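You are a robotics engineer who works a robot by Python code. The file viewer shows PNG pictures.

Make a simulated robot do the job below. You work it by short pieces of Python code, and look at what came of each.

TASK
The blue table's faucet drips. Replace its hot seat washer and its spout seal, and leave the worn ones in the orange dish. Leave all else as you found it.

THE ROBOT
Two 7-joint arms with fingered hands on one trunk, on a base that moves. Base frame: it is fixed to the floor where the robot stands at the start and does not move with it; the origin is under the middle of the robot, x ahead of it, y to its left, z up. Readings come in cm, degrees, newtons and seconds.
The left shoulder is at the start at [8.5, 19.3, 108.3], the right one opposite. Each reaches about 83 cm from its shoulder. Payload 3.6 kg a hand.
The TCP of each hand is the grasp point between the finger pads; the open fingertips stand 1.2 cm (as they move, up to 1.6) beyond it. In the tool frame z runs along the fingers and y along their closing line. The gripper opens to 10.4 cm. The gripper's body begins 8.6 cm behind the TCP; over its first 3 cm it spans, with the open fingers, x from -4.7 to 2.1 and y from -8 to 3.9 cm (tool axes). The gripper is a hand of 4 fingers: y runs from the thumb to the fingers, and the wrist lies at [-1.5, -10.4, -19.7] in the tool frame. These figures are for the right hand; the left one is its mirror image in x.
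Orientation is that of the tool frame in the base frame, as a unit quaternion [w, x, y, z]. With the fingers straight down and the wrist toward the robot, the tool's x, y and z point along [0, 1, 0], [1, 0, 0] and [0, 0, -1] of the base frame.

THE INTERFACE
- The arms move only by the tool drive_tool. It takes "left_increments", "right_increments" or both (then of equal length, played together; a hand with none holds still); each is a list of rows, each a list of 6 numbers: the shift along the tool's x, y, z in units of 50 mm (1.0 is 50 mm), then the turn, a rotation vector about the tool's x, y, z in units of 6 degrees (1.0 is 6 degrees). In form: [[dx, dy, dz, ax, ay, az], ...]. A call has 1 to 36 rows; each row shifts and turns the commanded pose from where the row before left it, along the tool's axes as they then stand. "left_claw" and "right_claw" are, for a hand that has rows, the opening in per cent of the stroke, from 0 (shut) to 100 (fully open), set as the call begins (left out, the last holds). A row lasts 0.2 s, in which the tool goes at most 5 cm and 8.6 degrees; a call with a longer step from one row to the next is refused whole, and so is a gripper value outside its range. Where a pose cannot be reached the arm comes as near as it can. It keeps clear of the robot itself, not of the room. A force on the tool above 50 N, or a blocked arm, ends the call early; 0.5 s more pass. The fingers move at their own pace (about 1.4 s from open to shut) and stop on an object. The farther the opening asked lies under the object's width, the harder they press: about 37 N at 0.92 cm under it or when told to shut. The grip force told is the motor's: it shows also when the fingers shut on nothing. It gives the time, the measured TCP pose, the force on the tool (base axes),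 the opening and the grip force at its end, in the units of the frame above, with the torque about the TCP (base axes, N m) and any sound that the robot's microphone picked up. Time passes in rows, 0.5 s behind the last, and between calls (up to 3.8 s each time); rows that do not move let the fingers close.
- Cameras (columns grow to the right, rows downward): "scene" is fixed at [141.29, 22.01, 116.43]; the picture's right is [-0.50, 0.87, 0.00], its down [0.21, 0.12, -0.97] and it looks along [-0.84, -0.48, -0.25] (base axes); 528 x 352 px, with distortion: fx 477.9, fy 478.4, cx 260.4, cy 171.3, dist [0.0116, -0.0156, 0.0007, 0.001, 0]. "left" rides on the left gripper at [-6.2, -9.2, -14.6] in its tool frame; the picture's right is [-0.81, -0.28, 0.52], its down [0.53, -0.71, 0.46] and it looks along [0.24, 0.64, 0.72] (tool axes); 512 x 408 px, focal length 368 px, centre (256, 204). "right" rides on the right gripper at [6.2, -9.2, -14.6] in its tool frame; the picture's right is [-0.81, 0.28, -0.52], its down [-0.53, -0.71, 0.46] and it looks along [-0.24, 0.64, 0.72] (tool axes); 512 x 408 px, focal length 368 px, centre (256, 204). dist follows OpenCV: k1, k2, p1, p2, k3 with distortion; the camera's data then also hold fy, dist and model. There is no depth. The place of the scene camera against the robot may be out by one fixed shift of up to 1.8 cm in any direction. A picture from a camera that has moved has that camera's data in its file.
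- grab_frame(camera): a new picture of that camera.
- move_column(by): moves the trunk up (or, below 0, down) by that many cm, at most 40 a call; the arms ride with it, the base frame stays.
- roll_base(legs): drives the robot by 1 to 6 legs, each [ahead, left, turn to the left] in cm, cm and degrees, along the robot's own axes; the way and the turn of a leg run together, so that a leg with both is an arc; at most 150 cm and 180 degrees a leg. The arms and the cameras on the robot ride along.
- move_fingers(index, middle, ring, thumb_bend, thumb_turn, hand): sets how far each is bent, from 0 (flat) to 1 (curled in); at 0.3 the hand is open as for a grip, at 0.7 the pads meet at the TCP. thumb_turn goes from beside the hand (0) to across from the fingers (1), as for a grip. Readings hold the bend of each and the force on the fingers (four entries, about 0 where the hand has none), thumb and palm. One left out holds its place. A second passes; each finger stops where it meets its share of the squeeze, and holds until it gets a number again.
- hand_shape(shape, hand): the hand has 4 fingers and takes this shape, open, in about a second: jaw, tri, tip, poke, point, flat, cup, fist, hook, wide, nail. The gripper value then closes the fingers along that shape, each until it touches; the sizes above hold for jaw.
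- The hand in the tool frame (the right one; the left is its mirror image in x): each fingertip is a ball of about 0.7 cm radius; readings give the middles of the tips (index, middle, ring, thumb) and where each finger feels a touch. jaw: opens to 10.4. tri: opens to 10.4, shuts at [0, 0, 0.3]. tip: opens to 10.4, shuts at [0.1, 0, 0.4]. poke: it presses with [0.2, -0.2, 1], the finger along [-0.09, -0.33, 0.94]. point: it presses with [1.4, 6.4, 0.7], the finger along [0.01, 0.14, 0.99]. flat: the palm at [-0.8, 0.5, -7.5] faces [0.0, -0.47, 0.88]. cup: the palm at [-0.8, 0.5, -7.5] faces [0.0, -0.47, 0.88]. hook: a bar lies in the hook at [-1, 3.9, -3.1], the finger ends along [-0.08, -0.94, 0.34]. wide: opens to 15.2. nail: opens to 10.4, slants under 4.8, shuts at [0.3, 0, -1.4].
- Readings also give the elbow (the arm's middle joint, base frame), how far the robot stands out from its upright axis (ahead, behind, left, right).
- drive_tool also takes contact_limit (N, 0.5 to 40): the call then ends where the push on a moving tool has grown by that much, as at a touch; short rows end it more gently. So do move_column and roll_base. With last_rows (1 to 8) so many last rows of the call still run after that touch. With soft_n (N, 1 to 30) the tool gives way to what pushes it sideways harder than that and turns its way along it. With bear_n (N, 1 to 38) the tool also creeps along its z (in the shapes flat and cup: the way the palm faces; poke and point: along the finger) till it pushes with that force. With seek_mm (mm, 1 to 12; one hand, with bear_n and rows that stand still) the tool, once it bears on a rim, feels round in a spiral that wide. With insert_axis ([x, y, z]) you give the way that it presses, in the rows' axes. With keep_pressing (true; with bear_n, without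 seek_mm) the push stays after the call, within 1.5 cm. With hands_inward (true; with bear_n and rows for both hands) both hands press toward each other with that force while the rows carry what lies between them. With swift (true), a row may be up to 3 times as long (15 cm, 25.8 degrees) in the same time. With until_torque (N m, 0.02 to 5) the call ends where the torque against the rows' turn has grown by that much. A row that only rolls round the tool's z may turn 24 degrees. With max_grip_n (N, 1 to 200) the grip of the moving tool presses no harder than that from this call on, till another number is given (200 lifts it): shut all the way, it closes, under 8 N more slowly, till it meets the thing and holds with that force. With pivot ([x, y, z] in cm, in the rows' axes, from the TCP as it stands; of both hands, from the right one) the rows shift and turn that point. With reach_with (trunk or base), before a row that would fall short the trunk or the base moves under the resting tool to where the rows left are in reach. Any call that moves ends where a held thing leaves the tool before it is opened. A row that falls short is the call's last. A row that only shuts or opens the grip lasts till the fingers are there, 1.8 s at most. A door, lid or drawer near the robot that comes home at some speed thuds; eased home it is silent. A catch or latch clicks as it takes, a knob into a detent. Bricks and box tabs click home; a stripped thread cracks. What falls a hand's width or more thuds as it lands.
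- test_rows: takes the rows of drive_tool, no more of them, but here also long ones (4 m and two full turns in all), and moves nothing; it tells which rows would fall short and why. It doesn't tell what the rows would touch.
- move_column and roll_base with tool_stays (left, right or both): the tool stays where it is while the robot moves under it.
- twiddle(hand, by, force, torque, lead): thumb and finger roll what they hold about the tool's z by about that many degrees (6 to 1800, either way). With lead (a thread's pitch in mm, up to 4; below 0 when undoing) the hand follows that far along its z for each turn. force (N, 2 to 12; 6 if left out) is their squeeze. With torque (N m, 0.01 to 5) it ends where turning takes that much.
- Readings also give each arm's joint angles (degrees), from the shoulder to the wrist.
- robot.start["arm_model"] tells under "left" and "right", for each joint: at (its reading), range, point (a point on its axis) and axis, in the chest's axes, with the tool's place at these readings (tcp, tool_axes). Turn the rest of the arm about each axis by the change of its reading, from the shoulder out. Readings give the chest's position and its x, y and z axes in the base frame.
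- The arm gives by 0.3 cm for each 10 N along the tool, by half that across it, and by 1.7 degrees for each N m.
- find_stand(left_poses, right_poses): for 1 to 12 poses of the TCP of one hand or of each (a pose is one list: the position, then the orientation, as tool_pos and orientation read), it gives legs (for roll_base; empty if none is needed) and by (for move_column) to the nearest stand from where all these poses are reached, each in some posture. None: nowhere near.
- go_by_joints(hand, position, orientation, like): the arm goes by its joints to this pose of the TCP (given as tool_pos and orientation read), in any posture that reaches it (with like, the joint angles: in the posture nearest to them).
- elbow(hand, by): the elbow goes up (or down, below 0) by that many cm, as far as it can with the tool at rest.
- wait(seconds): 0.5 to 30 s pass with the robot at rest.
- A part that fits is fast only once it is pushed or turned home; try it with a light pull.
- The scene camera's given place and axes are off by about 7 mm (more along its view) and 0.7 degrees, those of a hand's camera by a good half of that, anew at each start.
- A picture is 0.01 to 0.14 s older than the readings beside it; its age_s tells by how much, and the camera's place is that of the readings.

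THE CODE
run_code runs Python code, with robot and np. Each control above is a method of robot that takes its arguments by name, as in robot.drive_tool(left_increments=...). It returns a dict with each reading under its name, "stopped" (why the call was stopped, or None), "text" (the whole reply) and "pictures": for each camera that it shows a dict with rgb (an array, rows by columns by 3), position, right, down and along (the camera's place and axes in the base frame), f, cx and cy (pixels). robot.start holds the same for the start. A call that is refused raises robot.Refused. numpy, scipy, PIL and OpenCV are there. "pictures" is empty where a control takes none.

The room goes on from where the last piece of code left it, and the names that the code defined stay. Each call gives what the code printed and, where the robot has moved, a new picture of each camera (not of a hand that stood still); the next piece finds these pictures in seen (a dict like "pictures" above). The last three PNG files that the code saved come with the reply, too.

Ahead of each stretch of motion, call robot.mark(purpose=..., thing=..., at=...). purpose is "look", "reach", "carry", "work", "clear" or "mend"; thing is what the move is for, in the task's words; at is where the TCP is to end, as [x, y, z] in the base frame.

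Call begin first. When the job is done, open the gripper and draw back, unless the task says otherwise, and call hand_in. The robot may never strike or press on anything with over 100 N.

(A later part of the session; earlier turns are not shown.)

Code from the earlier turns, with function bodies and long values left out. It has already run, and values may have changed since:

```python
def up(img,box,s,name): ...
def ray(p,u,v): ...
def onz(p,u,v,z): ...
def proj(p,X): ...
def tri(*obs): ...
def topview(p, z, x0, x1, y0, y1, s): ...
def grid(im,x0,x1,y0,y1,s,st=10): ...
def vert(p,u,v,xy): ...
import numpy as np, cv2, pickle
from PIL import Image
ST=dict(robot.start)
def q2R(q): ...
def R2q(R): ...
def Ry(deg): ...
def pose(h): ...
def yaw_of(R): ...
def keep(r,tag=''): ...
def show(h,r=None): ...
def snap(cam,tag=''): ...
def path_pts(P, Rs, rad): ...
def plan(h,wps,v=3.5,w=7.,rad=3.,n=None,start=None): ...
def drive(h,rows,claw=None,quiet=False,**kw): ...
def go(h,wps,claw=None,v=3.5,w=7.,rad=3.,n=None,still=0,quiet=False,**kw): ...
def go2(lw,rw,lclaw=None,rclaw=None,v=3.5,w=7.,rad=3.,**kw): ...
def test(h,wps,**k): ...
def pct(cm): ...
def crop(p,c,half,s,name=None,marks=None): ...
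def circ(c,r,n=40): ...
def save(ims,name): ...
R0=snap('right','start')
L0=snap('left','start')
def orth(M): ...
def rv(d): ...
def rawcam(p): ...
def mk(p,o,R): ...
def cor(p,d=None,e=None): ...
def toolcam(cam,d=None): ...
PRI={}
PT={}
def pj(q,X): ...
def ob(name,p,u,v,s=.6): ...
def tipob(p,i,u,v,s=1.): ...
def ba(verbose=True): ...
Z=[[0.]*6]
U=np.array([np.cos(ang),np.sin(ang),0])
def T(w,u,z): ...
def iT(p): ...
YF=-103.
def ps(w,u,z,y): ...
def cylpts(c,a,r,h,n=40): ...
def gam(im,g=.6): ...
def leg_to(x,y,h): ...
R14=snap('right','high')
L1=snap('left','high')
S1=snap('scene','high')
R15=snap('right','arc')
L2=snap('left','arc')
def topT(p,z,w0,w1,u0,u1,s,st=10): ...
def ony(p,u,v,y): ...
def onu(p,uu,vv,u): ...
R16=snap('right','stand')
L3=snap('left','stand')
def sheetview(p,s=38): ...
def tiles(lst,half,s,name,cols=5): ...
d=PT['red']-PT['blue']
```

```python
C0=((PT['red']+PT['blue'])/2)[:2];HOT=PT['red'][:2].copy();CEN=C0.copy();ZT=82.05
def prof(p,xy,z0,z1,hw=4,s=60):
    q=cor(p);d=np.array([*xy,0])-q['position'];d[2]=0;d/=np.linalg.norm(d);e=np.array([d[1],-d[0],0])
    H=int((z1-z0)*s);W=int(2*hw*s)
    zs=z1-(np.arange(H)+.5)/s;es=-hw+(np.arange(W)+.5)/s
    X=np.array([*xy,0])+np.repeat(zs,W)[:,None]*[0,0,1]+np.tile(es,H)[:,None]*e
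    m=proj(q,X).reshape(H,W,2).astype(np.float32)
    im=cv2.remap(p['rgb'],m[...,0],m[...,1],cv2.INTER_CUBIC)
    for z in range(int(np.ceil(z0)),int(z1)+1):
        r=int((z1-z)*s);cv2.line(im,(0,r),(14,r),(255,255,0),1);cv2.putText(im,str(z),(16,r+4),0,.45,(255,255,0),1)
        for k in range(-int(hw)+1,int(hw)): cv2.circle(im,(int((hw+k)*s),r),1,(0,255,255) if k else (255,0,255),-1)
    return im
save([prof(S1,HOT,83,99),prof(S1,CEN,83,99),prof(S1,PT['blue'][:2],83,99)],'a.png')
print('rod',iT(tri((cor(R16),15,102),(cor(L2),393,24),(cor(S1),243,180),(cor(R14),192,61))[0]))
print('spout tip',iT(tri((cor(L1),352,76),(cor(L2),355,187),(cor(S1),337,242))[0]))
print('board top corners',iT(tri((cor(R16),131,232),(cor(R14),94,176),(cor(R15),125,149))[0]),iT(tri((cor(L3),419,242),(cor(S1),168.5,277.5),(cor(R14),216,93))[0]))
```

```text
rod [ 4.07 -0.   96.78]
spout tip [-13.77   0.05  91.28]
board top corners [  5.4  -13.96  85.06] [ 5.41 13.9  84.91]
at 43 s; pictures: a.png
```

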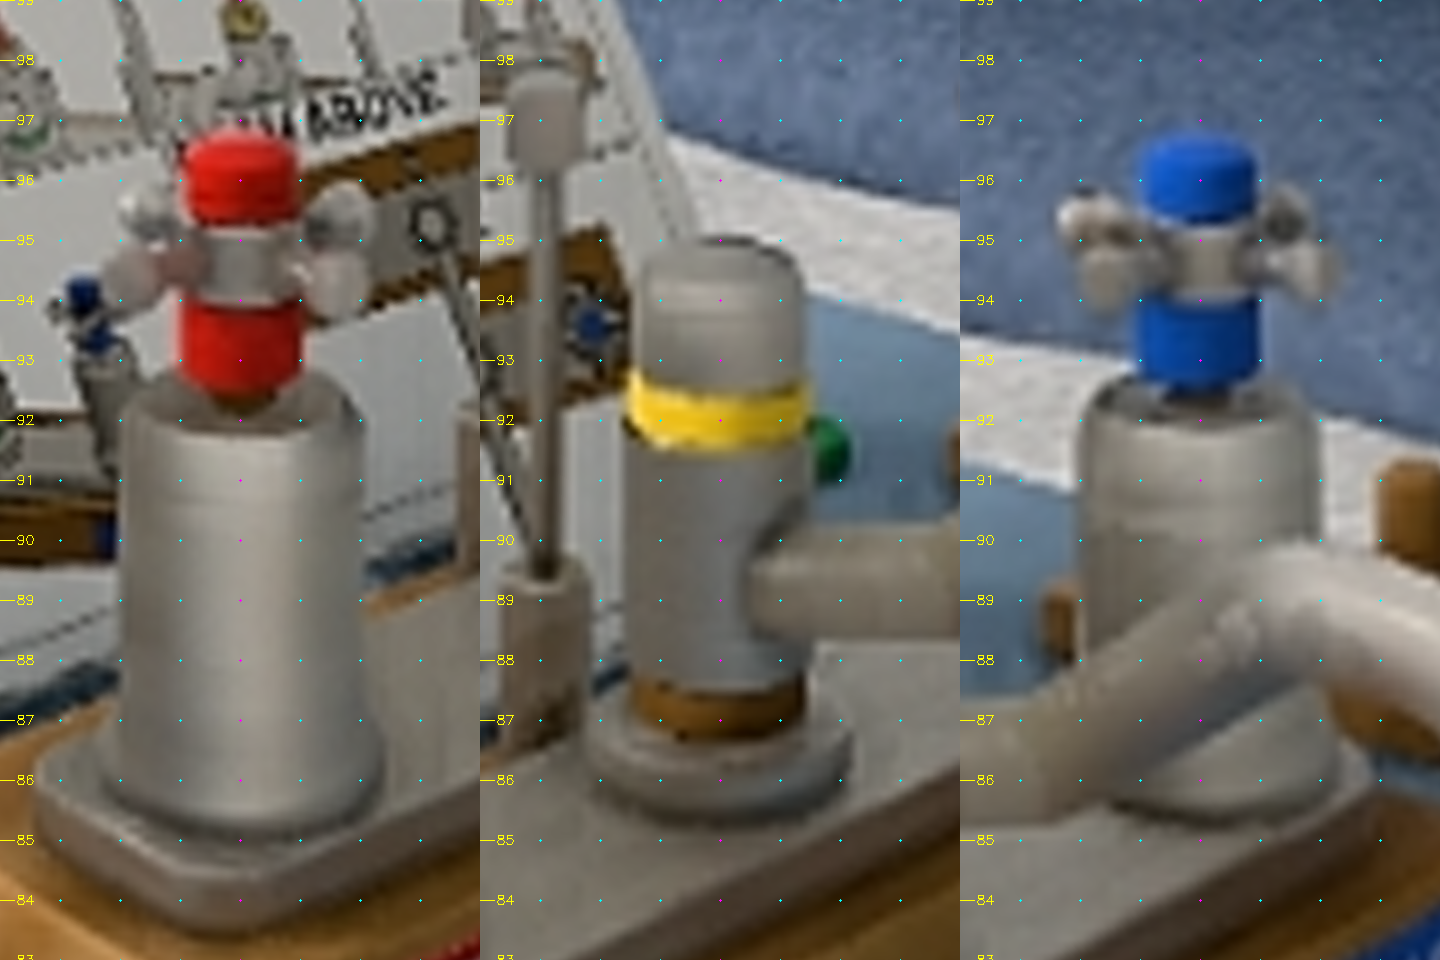

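```python
YD=YF-45
def H(z,xy=None,off=(0,0),yaw=None):
    xy=HOT if xy is None else xy; R=Ry(YD if yaw is None else yaw)
    return (np.array([xy[0],xy[1],z])-R@np.array([off[0],off[1],0]),R)
test('left',[H(104),H(87)]);test('left',[H(104),(T(-19,17,100),YD),(T(-19,17,83),YD)])
robot.mark(purpose='reach',thing='red button of the hot handle',at=[*map(float,HOT),96.4])
r=keep(robot.hand_shape(shape='tip',hand='left'))
r=go('left',[H(106),H(99.5)],claw=pct(3.8),rad=5)
L4=snap('left','above button');q=cor(L4)
crop(L4,(256,270),90,4.5,'a.png',marks=[(proj(toolcam('left'),L4['tips']),(0,255,0)),(proj(q,circ([*HOT,96.47],.95)),(255,255,0))])
print(ST['left_elbow'])
```

```text
every row is in reach
left fingertips at the last pose, as now bent (base frame): [[84.4, -18.5, 86.7], [85.2, -20.0, 86.6], [86.0, -21.5, 87.0], [94.6, -12.8, 86.8]]
every row is in reach
left fingertips at the last pose, as now bent (base frame): [[95.3, -1.5, 82.7], [96.1, -3.0, 82.6], [97.0, -4.5, 83.0], [105.6, 4.2, 82.8]]
[left] t=46.4 pos [ 89.66 -15.79  99.45] yaw -147.9 tilt [0.3 0.2] F [-0.5, 0.6, 0.0] T [0.01, -0.02, -0.01] gap 3.59 grip 0.0 stopped: None
    tips [[-0.03, 2.52, 0.53], [0.83, -0.41, -4.75], [2.45, -0.69, -5.6], [0.03, -2.73, 0.27]] ff [0.0, 0.0, 0.0, 0.0, 0.1, 0.1] q [85.3, 24.1, -49.7, 97.2, 56.6, -81.2, 9.7]
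     right_touch: [[0.23, 1.01, -1.16], -, -, [0.36, -1.04, -1.37]] | left joints allow a turn about the tool's z of: [100.0, -160.0]
[122.65, 0.3, 107.26]
at 46 s; pictures: scene, left, a.png
```

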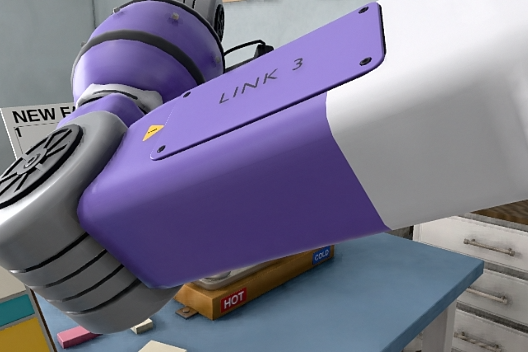

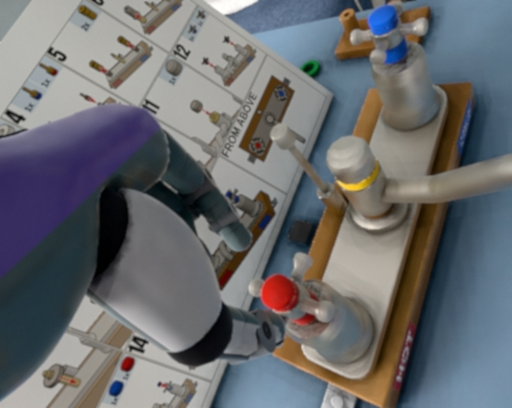

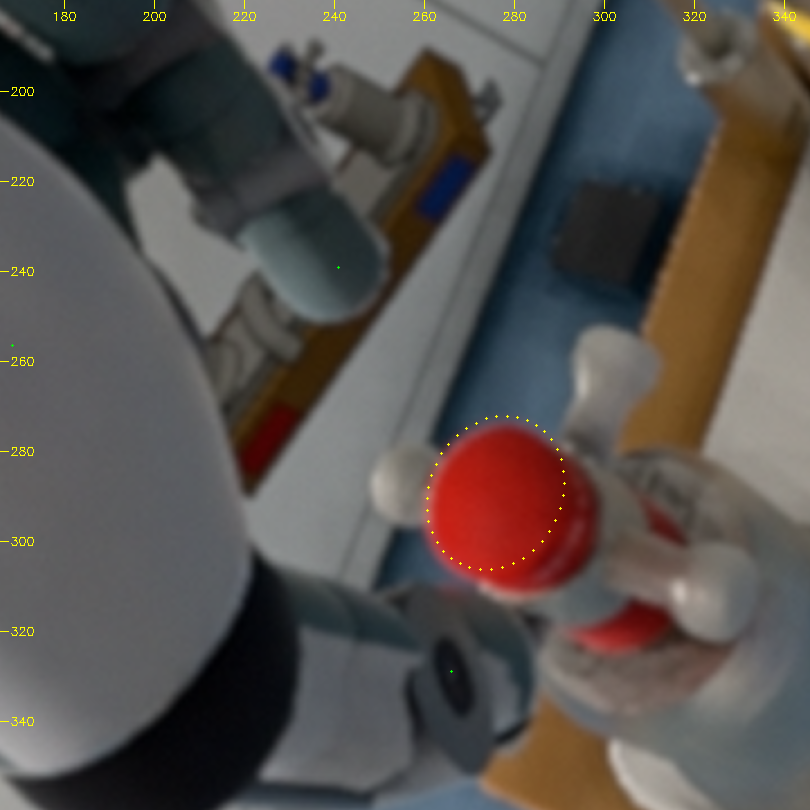

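```python
robot.mark(purpose='reach',thing='red button of the hot handle',at=[*map(float,HOT),96.4])
r=keep(robot.elbow(hand='left',by=23));show('left',r);print(ST['left_elbow'])
L5=snap('left','above button');S3=snap('scene','above button')
tiles([(L5,(278,292)),(L5,(384,19)),(L5,(347,153)),(L5,(238,238)),(L5,(311,68))],24,6.5,'a.png')
Image.fromarray(prof(S3,HOT,90,106,hw=7,s=45)).save('b.png')
```

```text
[left] t=48.6 pos [ 89.57 -15.93  99.5 ] yaw -147.9 tilt [ 0. -0.] F [-0.5, -1.0, 0.5] T [0.0, 0.01, 0.01] gap 3.59 grip 0.1 stopped: None
    tips [[-0.03, 2.52, 0.53], [0.83, -0.41, -4.75], [2.45, -0.69, -5.6], [0.03, -2.73, 0.27]] ff [0.0, 0.0, 0.1, 0.1, 0.0, 0.1] q [139.7, 26.7, -124.7, 97.4, 93.7, -30.6, 25.6]
     right_touch: [[0.21, 1.06, -1.16], -, -, [0.31, -1.08, -1.5]]
[123.56, -0.8, 130.25]
at 49 s; pictures: scene, a.png, b.png
```

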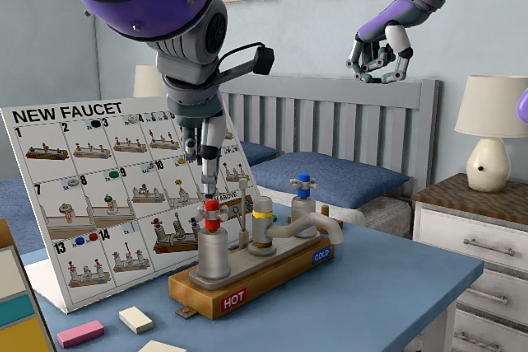

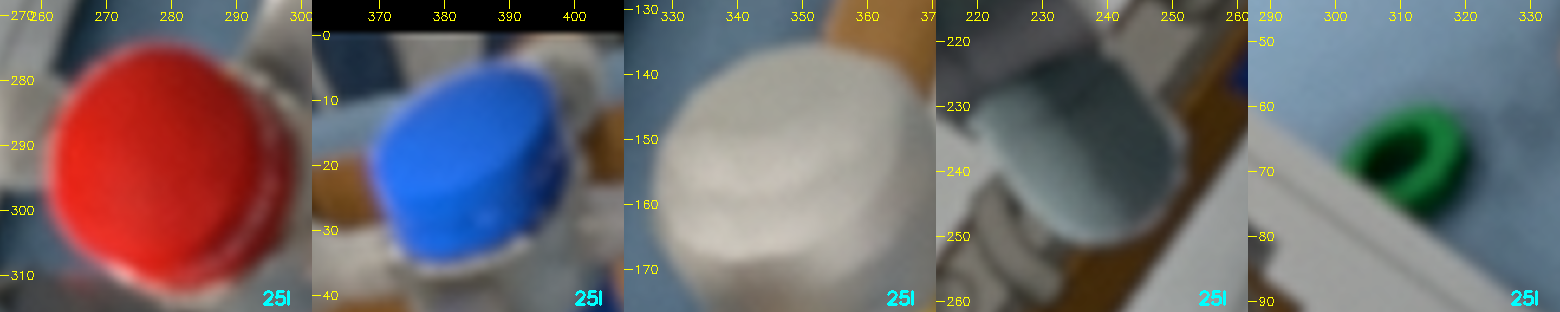

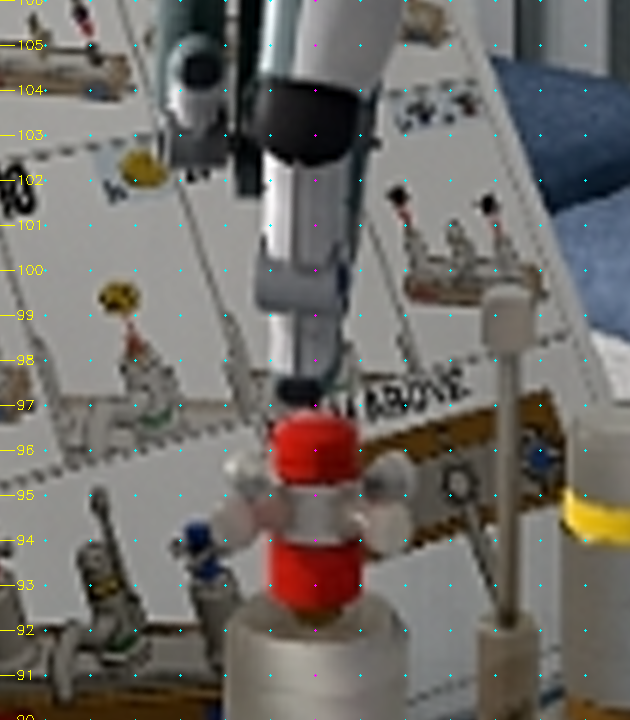

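```python
ob('red',L5,276.5,291.3,.6);ob('blue',L5,382.3,14.8,.7);tipob(L5,0,239,238.6);ob('seal',L5,309.3,67.5,.7)
ba()
HOT=PT['red'][:2].copy();C0=((PT['red']+PT['blue'])/2)[:2];CEN=C0.copy()
def ball(q,X,r,n=24):
    d=X-q['position'];d/=np.linalg.norm(d);a=np.cross(d,[0,0,1.]);a/=np.linalg.norm(a);b=np.cross(d,a)
    t=np.linspace(0,2*np.pi,n,endpoint=False);return proj(q,X+r*(np.outer(np.cos(t),a)+np.outer(np.sin(t),b)))
def wtips(h):
    p,R=pose(h);return p+np.array(ST[h+'_fingertips'])@R.T
q=cor(S3);tl=wtips('left');tr=wtips('right')
save([crop(S3,(211,192),22,12,marks=[(ball(q,tl[3],.7),(0,255,0)),(ball(q,tl[0],.7),(255,255,0))]),crop(S3,(382,72),22,12,marks=[(ball(q,tr[3],.7),(0,255,0)),(ball(q,tr[0],.7),(255,255,0))])],'a.png')
```

```text
right [-0.09 -0.33 -0.02  0.04  0.02 -0.54]
left [ 0.47 -0.16  0.14 -0.24  0.04  0.03]
scene [-0.57 -0.13  2.02  0.23  0.14 -0.03]
blue [ 69.75 -11.31  96.5 ] +- [0.05 0.05 0.08]
peghole [ 53.25 -18.93  86.33] +- [0.06 0.06 0.08]
red [ 89.59 -15.89  96.5 ] +- [0.05 0.07 0.08]
screwC [ 64.81 -10.2   82.45] +- [0.07 0.06 0.11]
screwH [ 94.53 -17.02  82.45] +- [0.08 0.09 0.11]
seal [ 56.17 -25.12  82.71] +- [0.06 0.05 0.09]
sheetL [102.56 -30.57  82.05] +- [0.14 0.21 0.23]
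sheetc [ 62.02 -21.29  81.8 ] +- [0.33 0.08 0.31]
washer [ 50.1  -31.16  82.88] +- [0.07 0.06 0.09]
big [] tips [-0.7 -0.5  1.6  0.1  0.6  0.3 -0.5  0.5 -0.6 -0.3 -0.   0.8  0.1 -1.4
 -0.9 -0.1  1.2  0.2]
at 49 s; pictures: a.png
```

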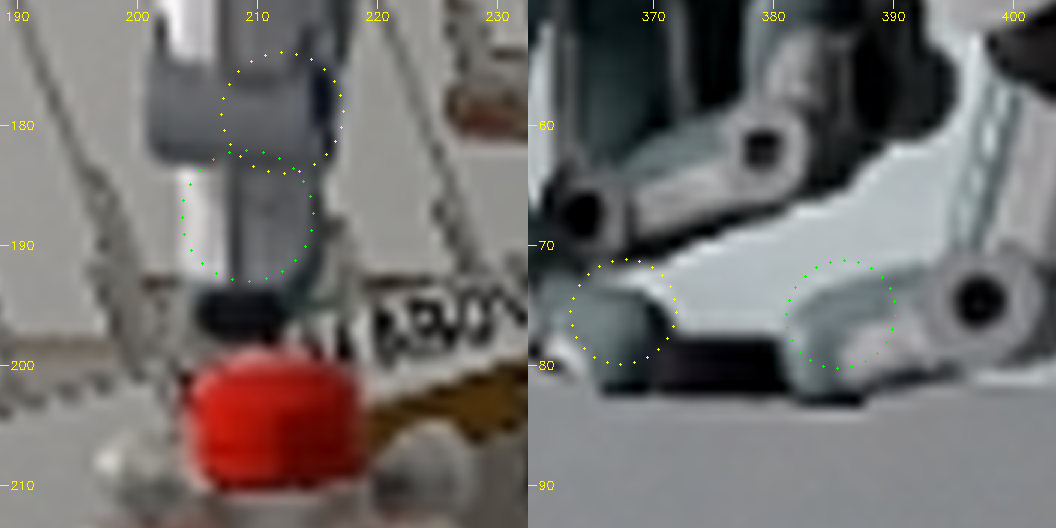

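```python
r=go('left',[H(96.5,off=(-.05,0))],v=1.2,contact_limit=4)
L6=snap('left','at button');S4=snap('scene','at button');q=cor(L6)
def tp_marks(p): return (proj(toolcam(p['cam']),p['tips']),(0,255,0))
save([crop(L6,(256,275),60,4.5,marks=[tp_marks(L6),(proj(q,circ([*HOT,96.5],.95)),(255,255,0))]),crop(S4,(211,205),30,9)],'a.png')
```

```text
[left] t=50.2 pos [ 89.6  -15.8   96.53] yaw -147.9 tilt [ 0. -0.] F [0.1, -0.2, 0.2] T [-0.01, -0.01, 0.0] gap 3.59 grip 0.1 stopped: None
    tips [[-0.03, 2.52, 0.53], [0.83, -0.41, -4.75], [2.45, -0.69, -5.6], [0.03, -2.73, 0.27]] ff [0.1, 0.0, 0.1, 0.0, 0.1, 0.0] q [133.5, 27.3, -122.9, 96.9, 86.0, -30.4, 29.1]
     right_touch: [[0.23, 0.99, -1.23], -, -, [0.24, -1.11, -1.39]] | left joints allow a turn about the tool's z of: [0.0, -160.0]
at 50 s; pictures: scene, left, a.png
```

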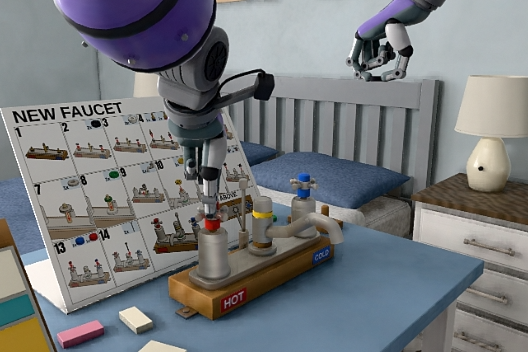

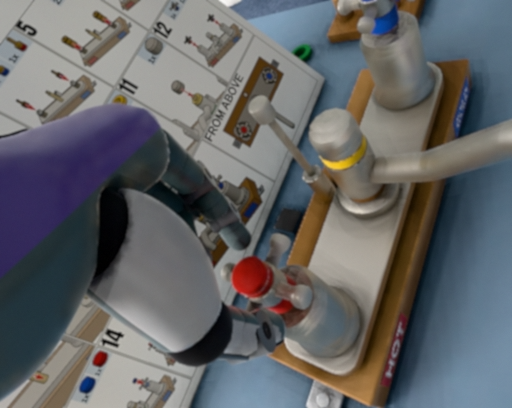

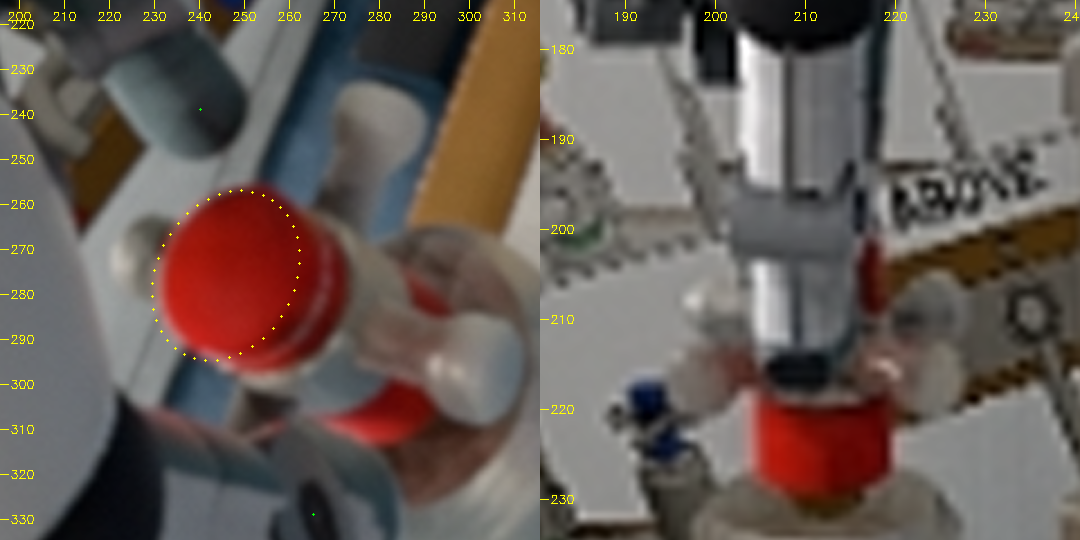

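```python
def show(h,r=None):
    r=r or ST
    p,R=pose(h)
    print(f"[{h}] t={ST.get('clock')} pos",p,"T",iT(p),"yaw %.1f tilt"%(yaw_of(R)-YF),np.degrees(R[:2,2]).round(1),"F",ST[h+'_contact_force'],"Tq",ST[h+'_ft_torque'],"gap",ST[h+'_finger_gap'],"grip",ST[h+'_grip_force'])
    print('    tips',ST[h+'_fingertips'],'ff',ST[h+'_finger forces'],'q',ST[h+'_joint angles'])
    o='right' if h=='left' else 'left'
    ex=[l for l in r['text'].split('\n') if (not l.startswith(('left_','right_','clock','trunk travel','robot x','stands out','chest',o+' joints',h+' joints'))) or l.startswith(h+'_touch')]
    if ex: print('    ',' | '.join(ex))
TL=lambda:toolcam('left');TR=lambda:toolcam('right')
print(onz(TL(),248,274.5,0.03))
robot.mark(purpose='work',thing='red button of the hot handle',at=[*map(float,HOT),98.5])
r=drive('left',Z,claw=0,max_grip_n=16)
L7=snap('left','button gripped');G_btn=dict(pose=pose('left'),tips=np.array(ST['left_fingertips']))
def upr(cm): return [0,0,-cm/5,0,0,0]
r=drive('left',[upr(.1)]*4+[upr(.15)]*4+[upr(.3)]*3,contact_limit=25)
L8=snap('left','button pulled');S5=snap('scene','button pulled')
save([crop(L7,(256,275),60,4.5,marks=[tp_marks(L7)]),crop(L8,(256,275),60,4.5,marks=[tp_marks(L8)]),crop(S5,(211,205),30,9)],'a.png')
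```

```text
[-0.07  0.01  0.03]
[left] t=51.5 pos [ 89.59 -15.85  96.53] T [-0.04 10.17 96.53] yaw -44.9 tilt [ 0. -0.] F [0.2, -2.5, 0.1] Tq [0.01, 0.05, 0.03] gap 1.17 grip 16.0
    tips [[-0.53, 1.04, 0.5], [0.86, -0.32, -4.92], [2.54, -0.74, -5.83], [-0.03, -1.66, 0.26]] ff [14.4, 0.0, 0.0, 0.0, 12.8, 0.1] q [133.5, 27.3, -122.9, 96.9, 85.9, -30.3, 29.1]
     left_touch: [[-0.42, 0.65, 0.4], -, -, [-0.08, -1.03, 0.24]]
[left] t=54.2 pos [ 89.52 -15.86  98.48] T [-0.01 10.1  98.48] yaw -44.9 tilt [ 0.1 -0.1] F [0.6, 0.3, -0.4] Tq [0.01, 0.02, 0.01] gap 0.88 grip 15.6
    tips [[-0.32, 1.2, 0.44], [0.85, -0.18, -5.88], [2.51, -0.3, -6.63], [-0.21, -1.57, 0.3]] ff [16.1, 0.0, 0.1, 0.0, 15.8, 0.1] q [135.0, 28.0, -121.3, 97.1, 88.8, -32.5, 26.9]
     left_touch: [[-0.4, 0.78, 0.39], -, -, [-0.38, -1.07, 0.25]] | heard: pop
at 54 s; pictures: scene, left, a.png
```

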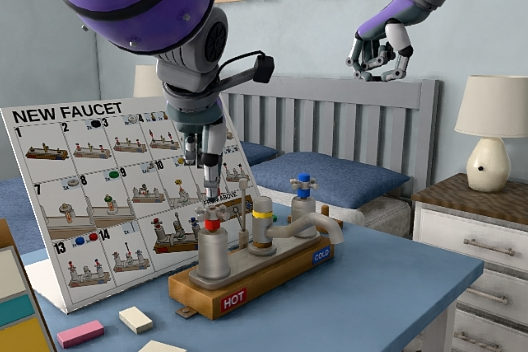

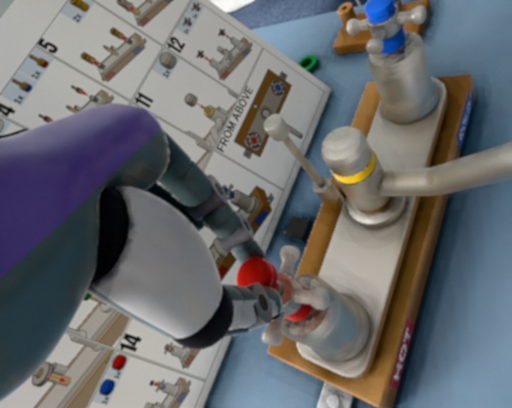

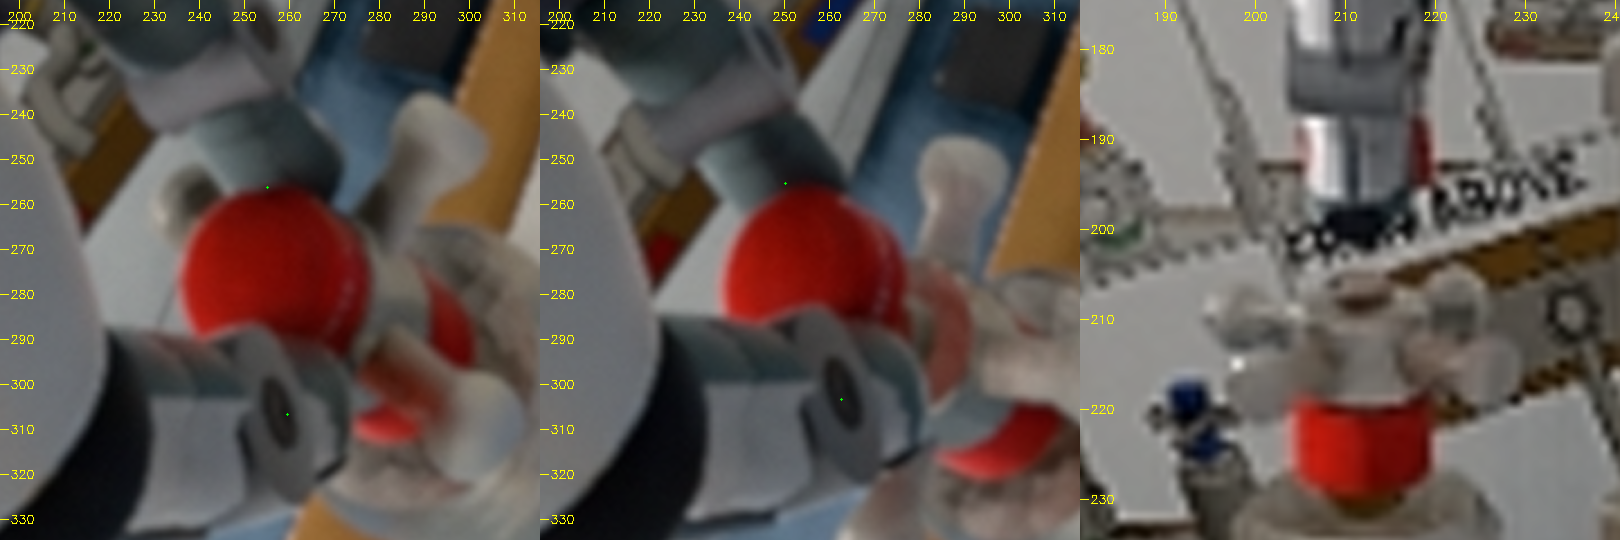

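```python
SP=dict(button=(-18.5,18),handle=(-14.5,12.5),sleeve=(-8.8,18.5),bonnet=(-9,8.5),stem=(-14.5,19),ring=(-19,8))
def S(n,z,off=(0,0),yaw=None): return H(z,T(*SP[n],0)[:2],off,yaw)
wp=[H(101.5),S('button',99),S('button',84.4)]
test('left',wp)
robot.mark(purpose='carry',thing='red button of the hot handle',at=list(map(float,S('button',83.2)[0])))
r=go('left',wp,rad=[3,7]);print(ST['left_elbow'])
r=go('left',[S('button',82.7)],v=.2,contact_limit=2.5)
L9=snap('left','button down');S6=snap('scene','button down')
save([crop(L9,(256,275),60,4.5,marks=[tp_marks(L9)]),crop(S6,(211,210),22.5,12)],'a.png')
```

```text
every row is in reach
left fingertips at the last pose, as now bent (base frame): [[100.3, 0.0, 83.8], [102.1, -0.2, 90.2], [103.2, -1.6, 90.9], [102.7, 1.4, 84.0]]
[left] t=56.8 pos [101.52   0.32  84.15] T [-18.48  18.16  84.15] yaw -44.9 tilt [0.2 0. ] F [-0.2, 0.3, 0.2] Tq [0.01, -0.06, -0.01] gap 0.88 grip 16.5
    tips [[-0.32, 1.2, 0.44], [0.85, -0.18, -5.88], [2.51, -0.3, -6.63], [-0.21, -1.57, 0.3]] ff [15.6, 0.1, 0.1, 0.0, 15.4, 0.0] q [110.7, 54.5, -123.0, 132.8, 26.1, -41.6, 61.2]
     left_touch: [[-0.51, 0.82, 0.41], -, -, [-0.27, -1.13, 0.27]]
[136.93, 3.84, 117.17]
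[left] t=58.9 pos [101.44   0.46  83.34] T [-18.6   18.05  83.34] yaw -44.9 tilt [ 0. -0.] F [1.3, -0.8, 0.4] Tq [0.02, 0.03, -0.04] gap 0.87 grip 15.8
    tips [[-0.4, 1.12, 0.57], [0.85, -0.18, -5.88], [2.51, -0.3, -6.63], [-0.21, -1.57, 0.3]] ff [16.4, 0.0, 0.0, 0.0, 15.6, 0.1] q [108.8, 53.6, -123.2, 131.3, 23.8, -41.0, 62.5]
     left_touch: [[-0.45, 0.81, 0.41], -, -, [-0.27, -1.07, 0.26]] | stopped in row 8 (left hand): the force on the tool changed by as much as was asked; the commanded pose now lies on the row's line, as far along as the tool got
Traceback (most recent call last):
  File "code36", line 10, in <module>
    save([crop(L9,(256,275),60,4.5,marks=[tp_marks(L9)]),crop(S6,(211,210),22.5,12)],'a.png')
                                                         ~~~~^^^^^^^^^^^^^^^^^^^^^^
TypeError: 'float' object cannot be interpreted as an integer
at 59 s; pictures: scene, left
```

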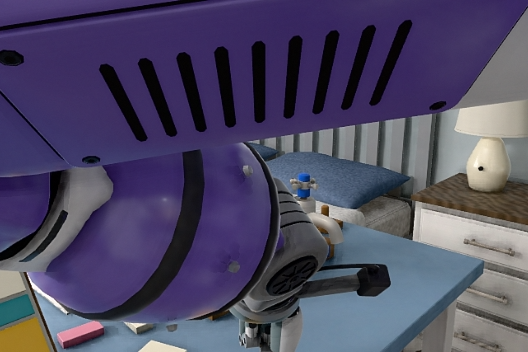

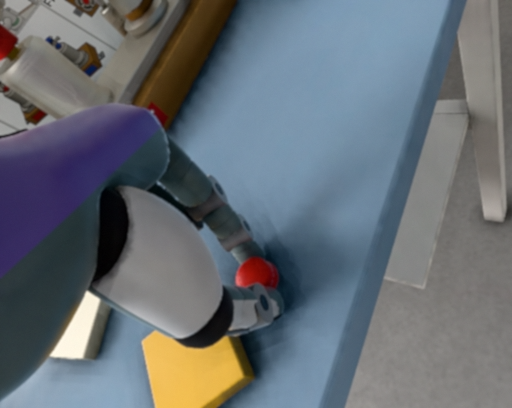

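```python
robot.mark(purpose='clear',thing='red button of the hot handle',at=list(map(float,S('button',86)[0])))
r=drive('left',Z*2+[upr(.4),upr(.8),upr(.8)],claw=pct(3.0),quiet=True)
L10=snap('left','button parked')
robot.mark(purpose='reach',thing='hot handle',at=[*map(float,HOT),94.6])
r=go('left',[S('button',99),H(102),H(98.5)],rad=[7,3],claw=pct(3.8))
L11=snap('left','above handle');S7=snap('scene','above handle');q=cor(L11)
save([crop(L10,(276,295),50,5,marks=[tp_marks(L10)]),crop(L11,(280,290),50,5,marks=[tp_marks(L11),(proj(q,circ([*HOT,95.5],1)),(255,255,0))]),crop(S7,(211,210),25,10)],'a.png')
```

```text
[left] t=64.0 pos [ 89.54 -15.82  98.5 ] T [-0.06 10.12 98.5 ] yaw -45.2 tilt [-0.2 -0. ] F [0.5, 0.2, 0.8] Tq [-0.01, 0.05, -0.01] gap 3.62 grip 0.1
    tips [[0.1, 2.59, 0.37], [0.84, -0.44, -4.69], [2.6, -0.69, -5.58], [-0.04, -2.73, 0.29]] ff [0.0, 0.0, 0.1, 0.0, 0.0, 0.1] q [130.0, 30.3, -114.5, 97.3, 85.0, -37.2, 26.2]
at 64 s; pictures: scene, left, a.png
```

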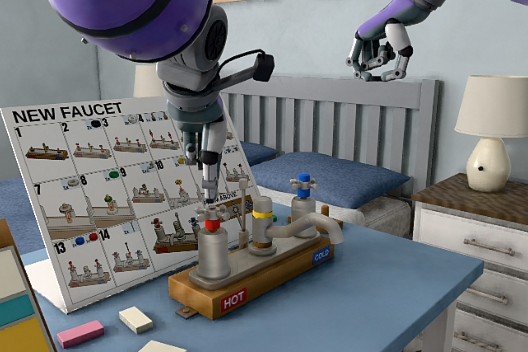

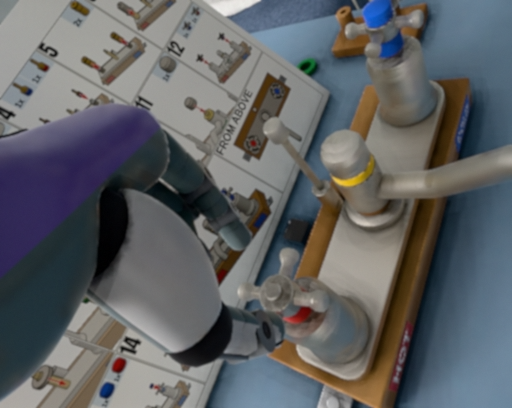

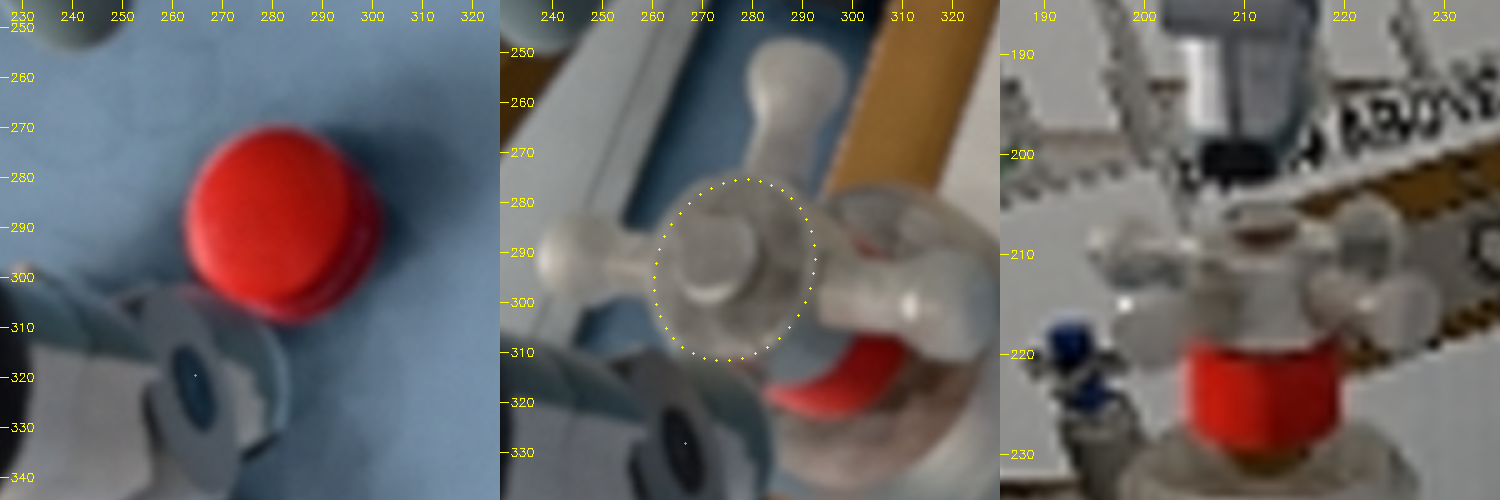

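```python
q=cor(L11)
def ang(p): d=iT(p)-iT([*HOT,0]); return np.degrees(np.arctan2(d[1],d[0])),np.hypot(d[0],d[1])
K=[onz(q,u,v,94.92) for u,v in [(288.7,256),(245.3,290.3),(319,302)]]
print([ang(k) for k in K],iT((K[1]+K[2])/2),iT([*HOT,0]),np.degrees(np.arctan2(*iT(K[1]-K[2]+[*C0,0])[1::-1])))
print('stud',iT(onz(q,272.3,291.2,95.85)))
q=cor(L5);K=[onz(q,u,v,94.92) for u,v in [(303,261),(256.5,287.5),(324,311.5)]];print([ang(k) for k in K],np.degrees(np.arctan2(*iT(K[1]-K[2]+[*C0,0])[1::-1])))
BTN=onz(cor(L10),279.3,287.3,ZT+1.0);print(BTN,iT(BTN))
```

```text
[(np.float64(-78.54571933240315), np.float64(2.367622730099766)), (np.float64(8.551694142483342), np.float64(2.500222604225237)), (np.float64(-171.1499859902325), np.float64(2.315987669172798))] [ 0.09 10.19 94.92] [-0.   10.18  0.  ] 8.695148234578264
stud [ 0.04 10.19 95.85]
[(np.float64(-88.39514615582662), np.float64(2.3714505164878217)), (np.float64(0.21072669913290923), np.float64(2.501022522697616)), (np.float64(179.95204538700202), np.float64(2.231329674084254))] 0.08875707286102329
[101.34   0.96  83.05] [-19.07  17.84  83.05]
at 64 s; pictures: none, as the robot has not moved
```

```python
YH=YF-36
r=go('left',[H(94.8,off=(-.05,-.05),yaw=YH)],v=1.2,contact_limit=4)
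L12=snap('left','at handle')
robot.mark(purpose='work',thing='hot handle',at=[*map(float,HOT),98.5])
r=drive('left',Z,claw=0,max_grip_n=14)
L13=snap('left','handle gripped');G_hdl=dict(pose=pose('left'),tips=np.array(ST['left_fingertips']))
save([crop(p,(256,275),60,4.5,marks=[tp_marks(p)]) for p in (L12,L13)],'a.png')
```

```text
[left] t=66.1 pos [ 89.71 -16.05  94.89] T [ 0.13 10.33 94.89] yaw -35.8 tilt [ 0.4 -0. ] F [0.7, -0.9, -0.7] Tq [-0.02, 0.04, 0.0] gap 3.62 grip 0.2
    tips [[0.1, 2.59, 0.37], [0.84, -0.44, -4.69], [2.6, -0.69, -5.58], [-0.04, -2.73, 0.29]] ff [0.1, 0.0, 0.0, 0.0, 0.0, 0.0] q [128.9, 28.3, -118.1, 99.0, 70.3, -37.7, 47.6]
[left] t=67.8 pos [ 89.68 -16.08  94.88] T [ 0.16 10.31 94.88] yaw -35.8 tilt [0.3 0. ] F [-0.6, -0.2, 0.7] Tq [-0.07, -0.01, 0.0] gap 1.56 grip 13.7
    tips [[0.09, 1.32, 0.41], [0.82, -0.3, -5.31], [2.51, -0.63, -6.23], [0.0, -1.61, 0.36]] ff [13.3, 0.0, 0.0, 0.1, 12.9, 0.0] q [128.8, 28.3, -118.1, 99.0, 70.2, -37.6, 47.6]
     left_touch: [[-0.12, 0.9, 0.38], -, -, [0.0, -1.1, 0.26]]
at 68 s; pictures: scene, left, a.png
```

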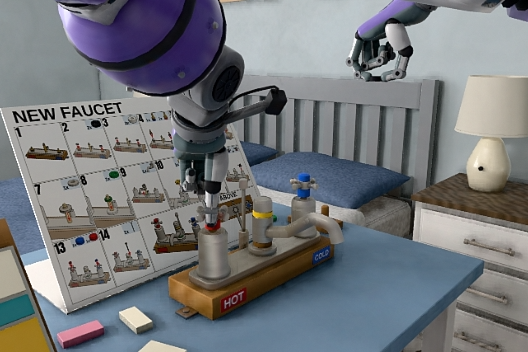

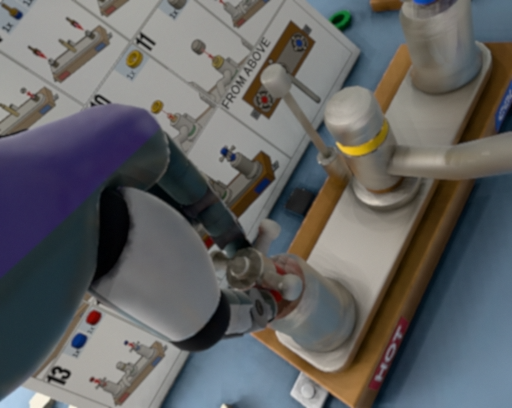

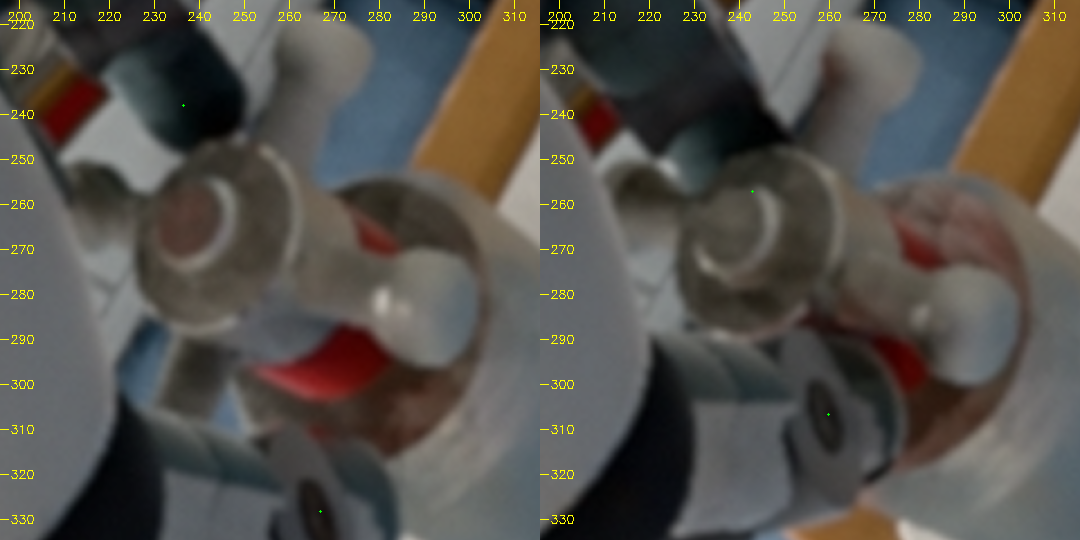

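```python
r=drive('left',[upr(.12)]*3+[upr(.2)]*3+[upr(.4)]*6,contact_limit=25)
L14=snap('left','handle pulled');S8=snap('scene','handle pulled')
save([crop(L14,(276,290),60,5,marks=[tp_marks(L14)]),prof(S8,HOT,90,102,hw=5,s=50)],'a.png')
```

```text
[left] t=70.7 pos [ 89.56 -16.14  98.23] T [ 0.25 10.21 98.23] yaw -35.9 tilt [0.3 0. ] F [0.2, 0.4, -0.7] Tq [0.01, -0.04, 0.02] gap 1.33 grip 14.0
    tips [[-0.12, 1.34, 0.38], [0.83, -0.17, -5.83], [2.48, -0.36, -6.57], [-0.22, -1.5, 0.33]] ff [12.3, 0.0, 0.1, 0.1, 13.0, 0.0] q [132.8, 28.6, -117.3, 99.6, 76.0, -39.5, 44.6]
     left_touch: [[-0.04, 0.99, 0.51], -, -, [-0.19, -1.09, 0.28]] | heard: pop
at 71 s; pictures: scene, left, a.png
```

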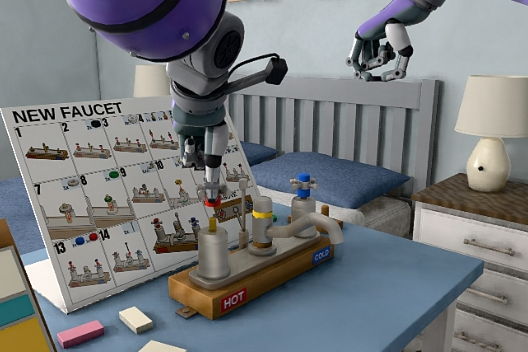

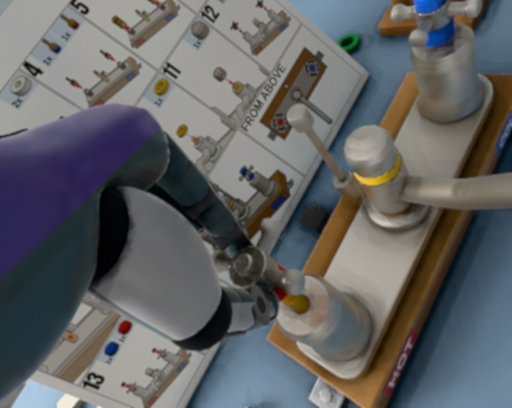

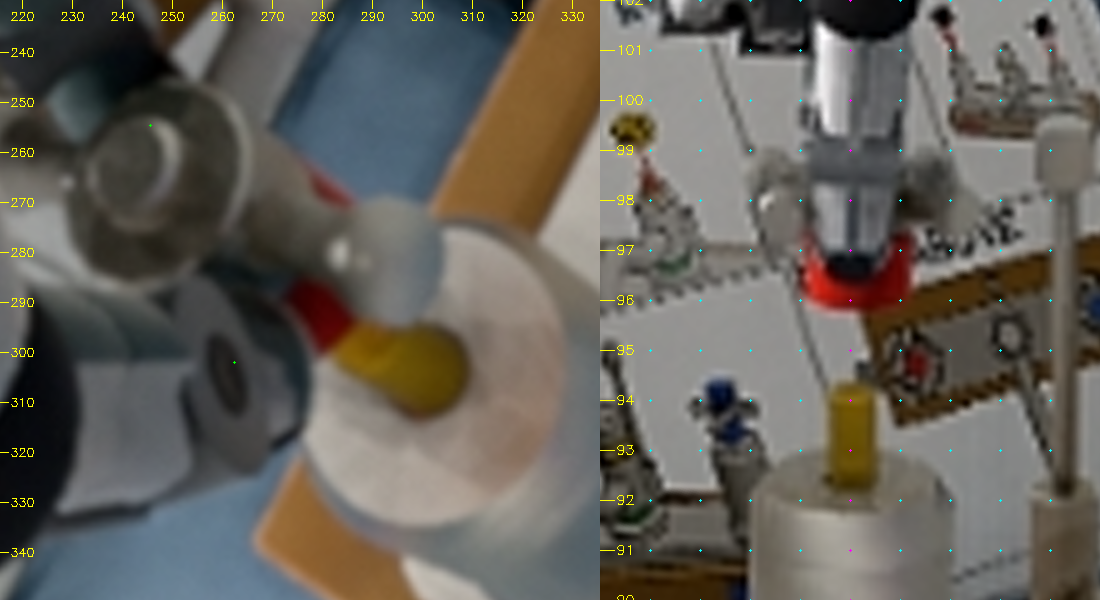

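```python
YD=YH
robot.mark(purpose='carry',thing='hot handle',at=list(map(float,S('handle',84.1)[0])))
r=go('left',[H(100.5),S('handle',99),S('handle',85.0)],rad=[2,7],quiet=True)
r=go('left',[S('handle',83.5)],v=.2,contact_limit=2.5)
L15=snap('left','handle down');P_hdl=dict(pose=pose('left'),tips=np.array(ST['left_fingertips']))
robot.mark(purpose='clear',thing='hot handle',at=list(map(float,S('handle',88)[0])))
r=drive('left',Z*2+[upr(.4),upr(.8),upr(1.0)],claw=pct(3.6),quiet=True)
L16=snap('left','handle parked')
robot.mark(purpose='reach',thing='hot sleeve',at=[*map(float,HOT),91])
r=go('left',[S('handle',99),H(100.5),H(98)],rad=[7,2],claw=pct(6.5),quiet=True)
r=keep(robot.hand_shape(shape='tri',hand='left'));show('left',r)
L17=snap('left','above sleeve');S9=snap('scene','above sleeve');q=cor(L17)
save([crop(L15,(266,280),50,5),crop(L16,(276,295),50,5,marks=[tp_marks(L16)]),crop(L17,(300,300),50,5,marks=[tp_marks(L17),(proj(q,circ([*HOT,92.4],1.75)),(255,255,0)),(proj(q,circ([*HOT,94.25],.5)),(255,0,0))])],'a.png')
```

```text
[left] t=75.1 pos [95.14 -2.37 83.96] T [-14.42  12.55  83.96] yaw -35.8 tilt [ 0.4 -0. ] F [0.0, 0.5, 1.1] Tq [0.0, -0.01, 0.0] gap 1.36 grip 13.8
    tips [[-0.19, 1.27, 0.38], [0.83, -0.17, -5.83], [2.48, -0.36, -6.57], [-0.04, -1.51, 0.28]] ff [13.3, 0.0, 0.0, 0.1, 13.4, 0.1] q [112.4, 37.6, -122.7, 124.9, 25.8, -49.8, 79.9]
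     left_touch: [[-0.11, 0.87, 0.46], -, -, [-0.16, -1.13, 0.27]] | stopped in row 8 (left hand): the force on the tool changed by as much as was asked; the commanded pose now lies on the row's line, as far along as the tool got
[left] t=80.9 pos [ 89.72 -15.86  97.86] T [-0.06 10.3  97.86] yaw -36.2 tilt [-0.1  0. ] F [1.2, 0.8, 0.6] Tq [0.02, -0.02, -0.03] gap 9.26 grip 0.0
    tips [[-0.86, 5.76, 0.38], [0.94, 5.53, 0.38], [2.58, -0.69, -5.47], [-0.06, -5.86, 0.06]] ff [0.0, 0.1, 0.0, 0.0, 0.0, 0.0] q [132.5, 28.9, -117.1, 100.2, 75.3, -39.1, 44.9]
at 81 s; pictures: scene, left, a.png
```

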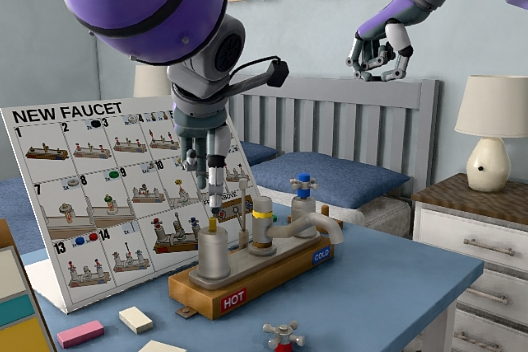

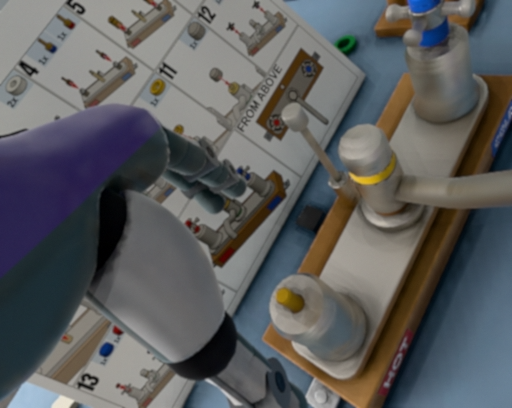

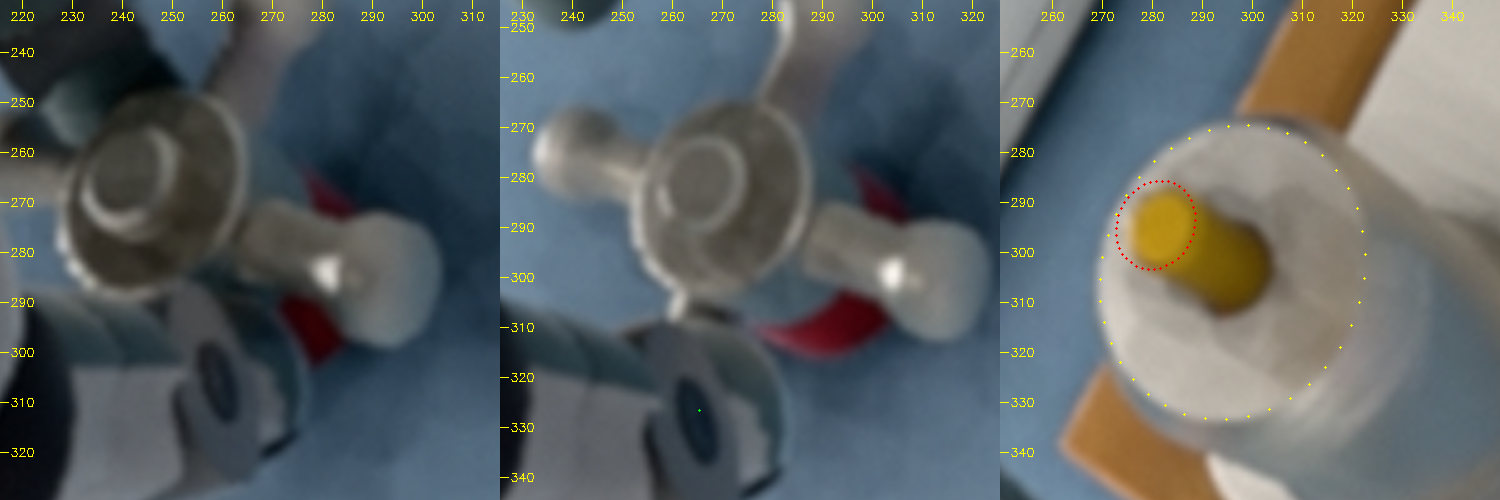

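```python
HDL=onz(cor(L16),265.6,281,ZT+3.05);print(HDL,iT(HDL))
r=go('left',[H(90.7)],claw=pct(6.0),v=1.6,n=6)
L18=snap('left','at sleeve')
robot.mark(purpose='work',thing='hot sleeve',at=[*map(float,HOT),100.5])
r=drive('left',Z,claw=0,max_grip_n=16)
L19=snap('left','sleeve gripped');G_slv=dict(pose=pose('left'),tips=np.array(ST['left_fingertips']))
r=drive('left',[upr(.12)]*3+[upr(.2)]*3+[upr(.4)]*3,contact_limit=25)
L20=snap('left','sleeve pulled');S10=snap('scene','sleeve pulled')
save([crop(L19,(256,275),60,5,marks=[tp_marks(L19)]),crop(L20,(256,275),60,5,marks=[tp_marks(L20)]),prof(S10,HOT,84,96,hw=4,s=50)],'a.png')
```

```text
[94.94 -2.04 85.1 ] [-14.7   12.27  85.1 ]
[left] t=84.6 pos [ 89.44 -15.81  90.49] T [-0.05 10.02 90.49] yaw -36.3 tilt [-0.1  0. ] F [-0.2, 0.4, -0.7] Tq [0.03, 0.02, -0.03] gap 5.92 grip 0.0
    tips [[-0.96, 3.75, 0.43], [0.86, 3.72, 0.3], [2.58, -0.69, -5.47], [-0.03, -3.77, 0.25]] ff [0.0, 0.1, 0.0, 0.0, 0.0, 0.0] q [123.3, 26.6, -120.1, 96.5, 62.9, -34.2, 52.0]
[left] t=86.1 pos [ 89.57 -15.85  90.66] T [-0.04 10.15 90.66] yaw -36.2 tilt [-0.1  0. ] F [0.4, -0.3, -0.1] Tq [0.0, 0.02, 0.02] gap 3.39 grip 11.6
    tips [[-0.84, 2.31, 0.38], [0.87, 2.29, 0.36], [2.56, -0.66, -5.6], [0.05, -2.7, 0.27]] ff [3.8, 2.3, 0.1, 0.0, 6.3, 0.0] q [123.3, 26.6, -120.1, 96.6, 62.9, -34.2, 52.0]
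     left_touch: [[-0.74, 1.83, 0.4], [0.62, 1.67, 0.43], -, [-0.06, -2.04, 0.3]]
[left] t=88.3 pos [ 89.5  -15.93  92.79] T [ 0.06 10.1  92.79] yaw -36.2 tilt [-0.  -0.1] F [-0.8, -0.5, 0.8] Tq [0.01, 0.0, -0.02] gap 3.08 grip 15.5
    tips [[-0.9, 2.29, 0.42], [0.84, 2.16, 0.42], [2.6, -0.44, -6.55], [0.05, -2.65, 0.27]] ff [8.5, 6.1, 0.0, 0.1, 14.7, 0.0] q [125.8, 27.4, -119.1, 97.8, 66.5, -35.6, 49.9]
     left_touch: [[-0.79, 1.78, 0.41], [0.8, 1.73, 0.45], -, [-0.08, -2.15, 0.33]]
at 88 s; pictures: scene, left, a.png
```

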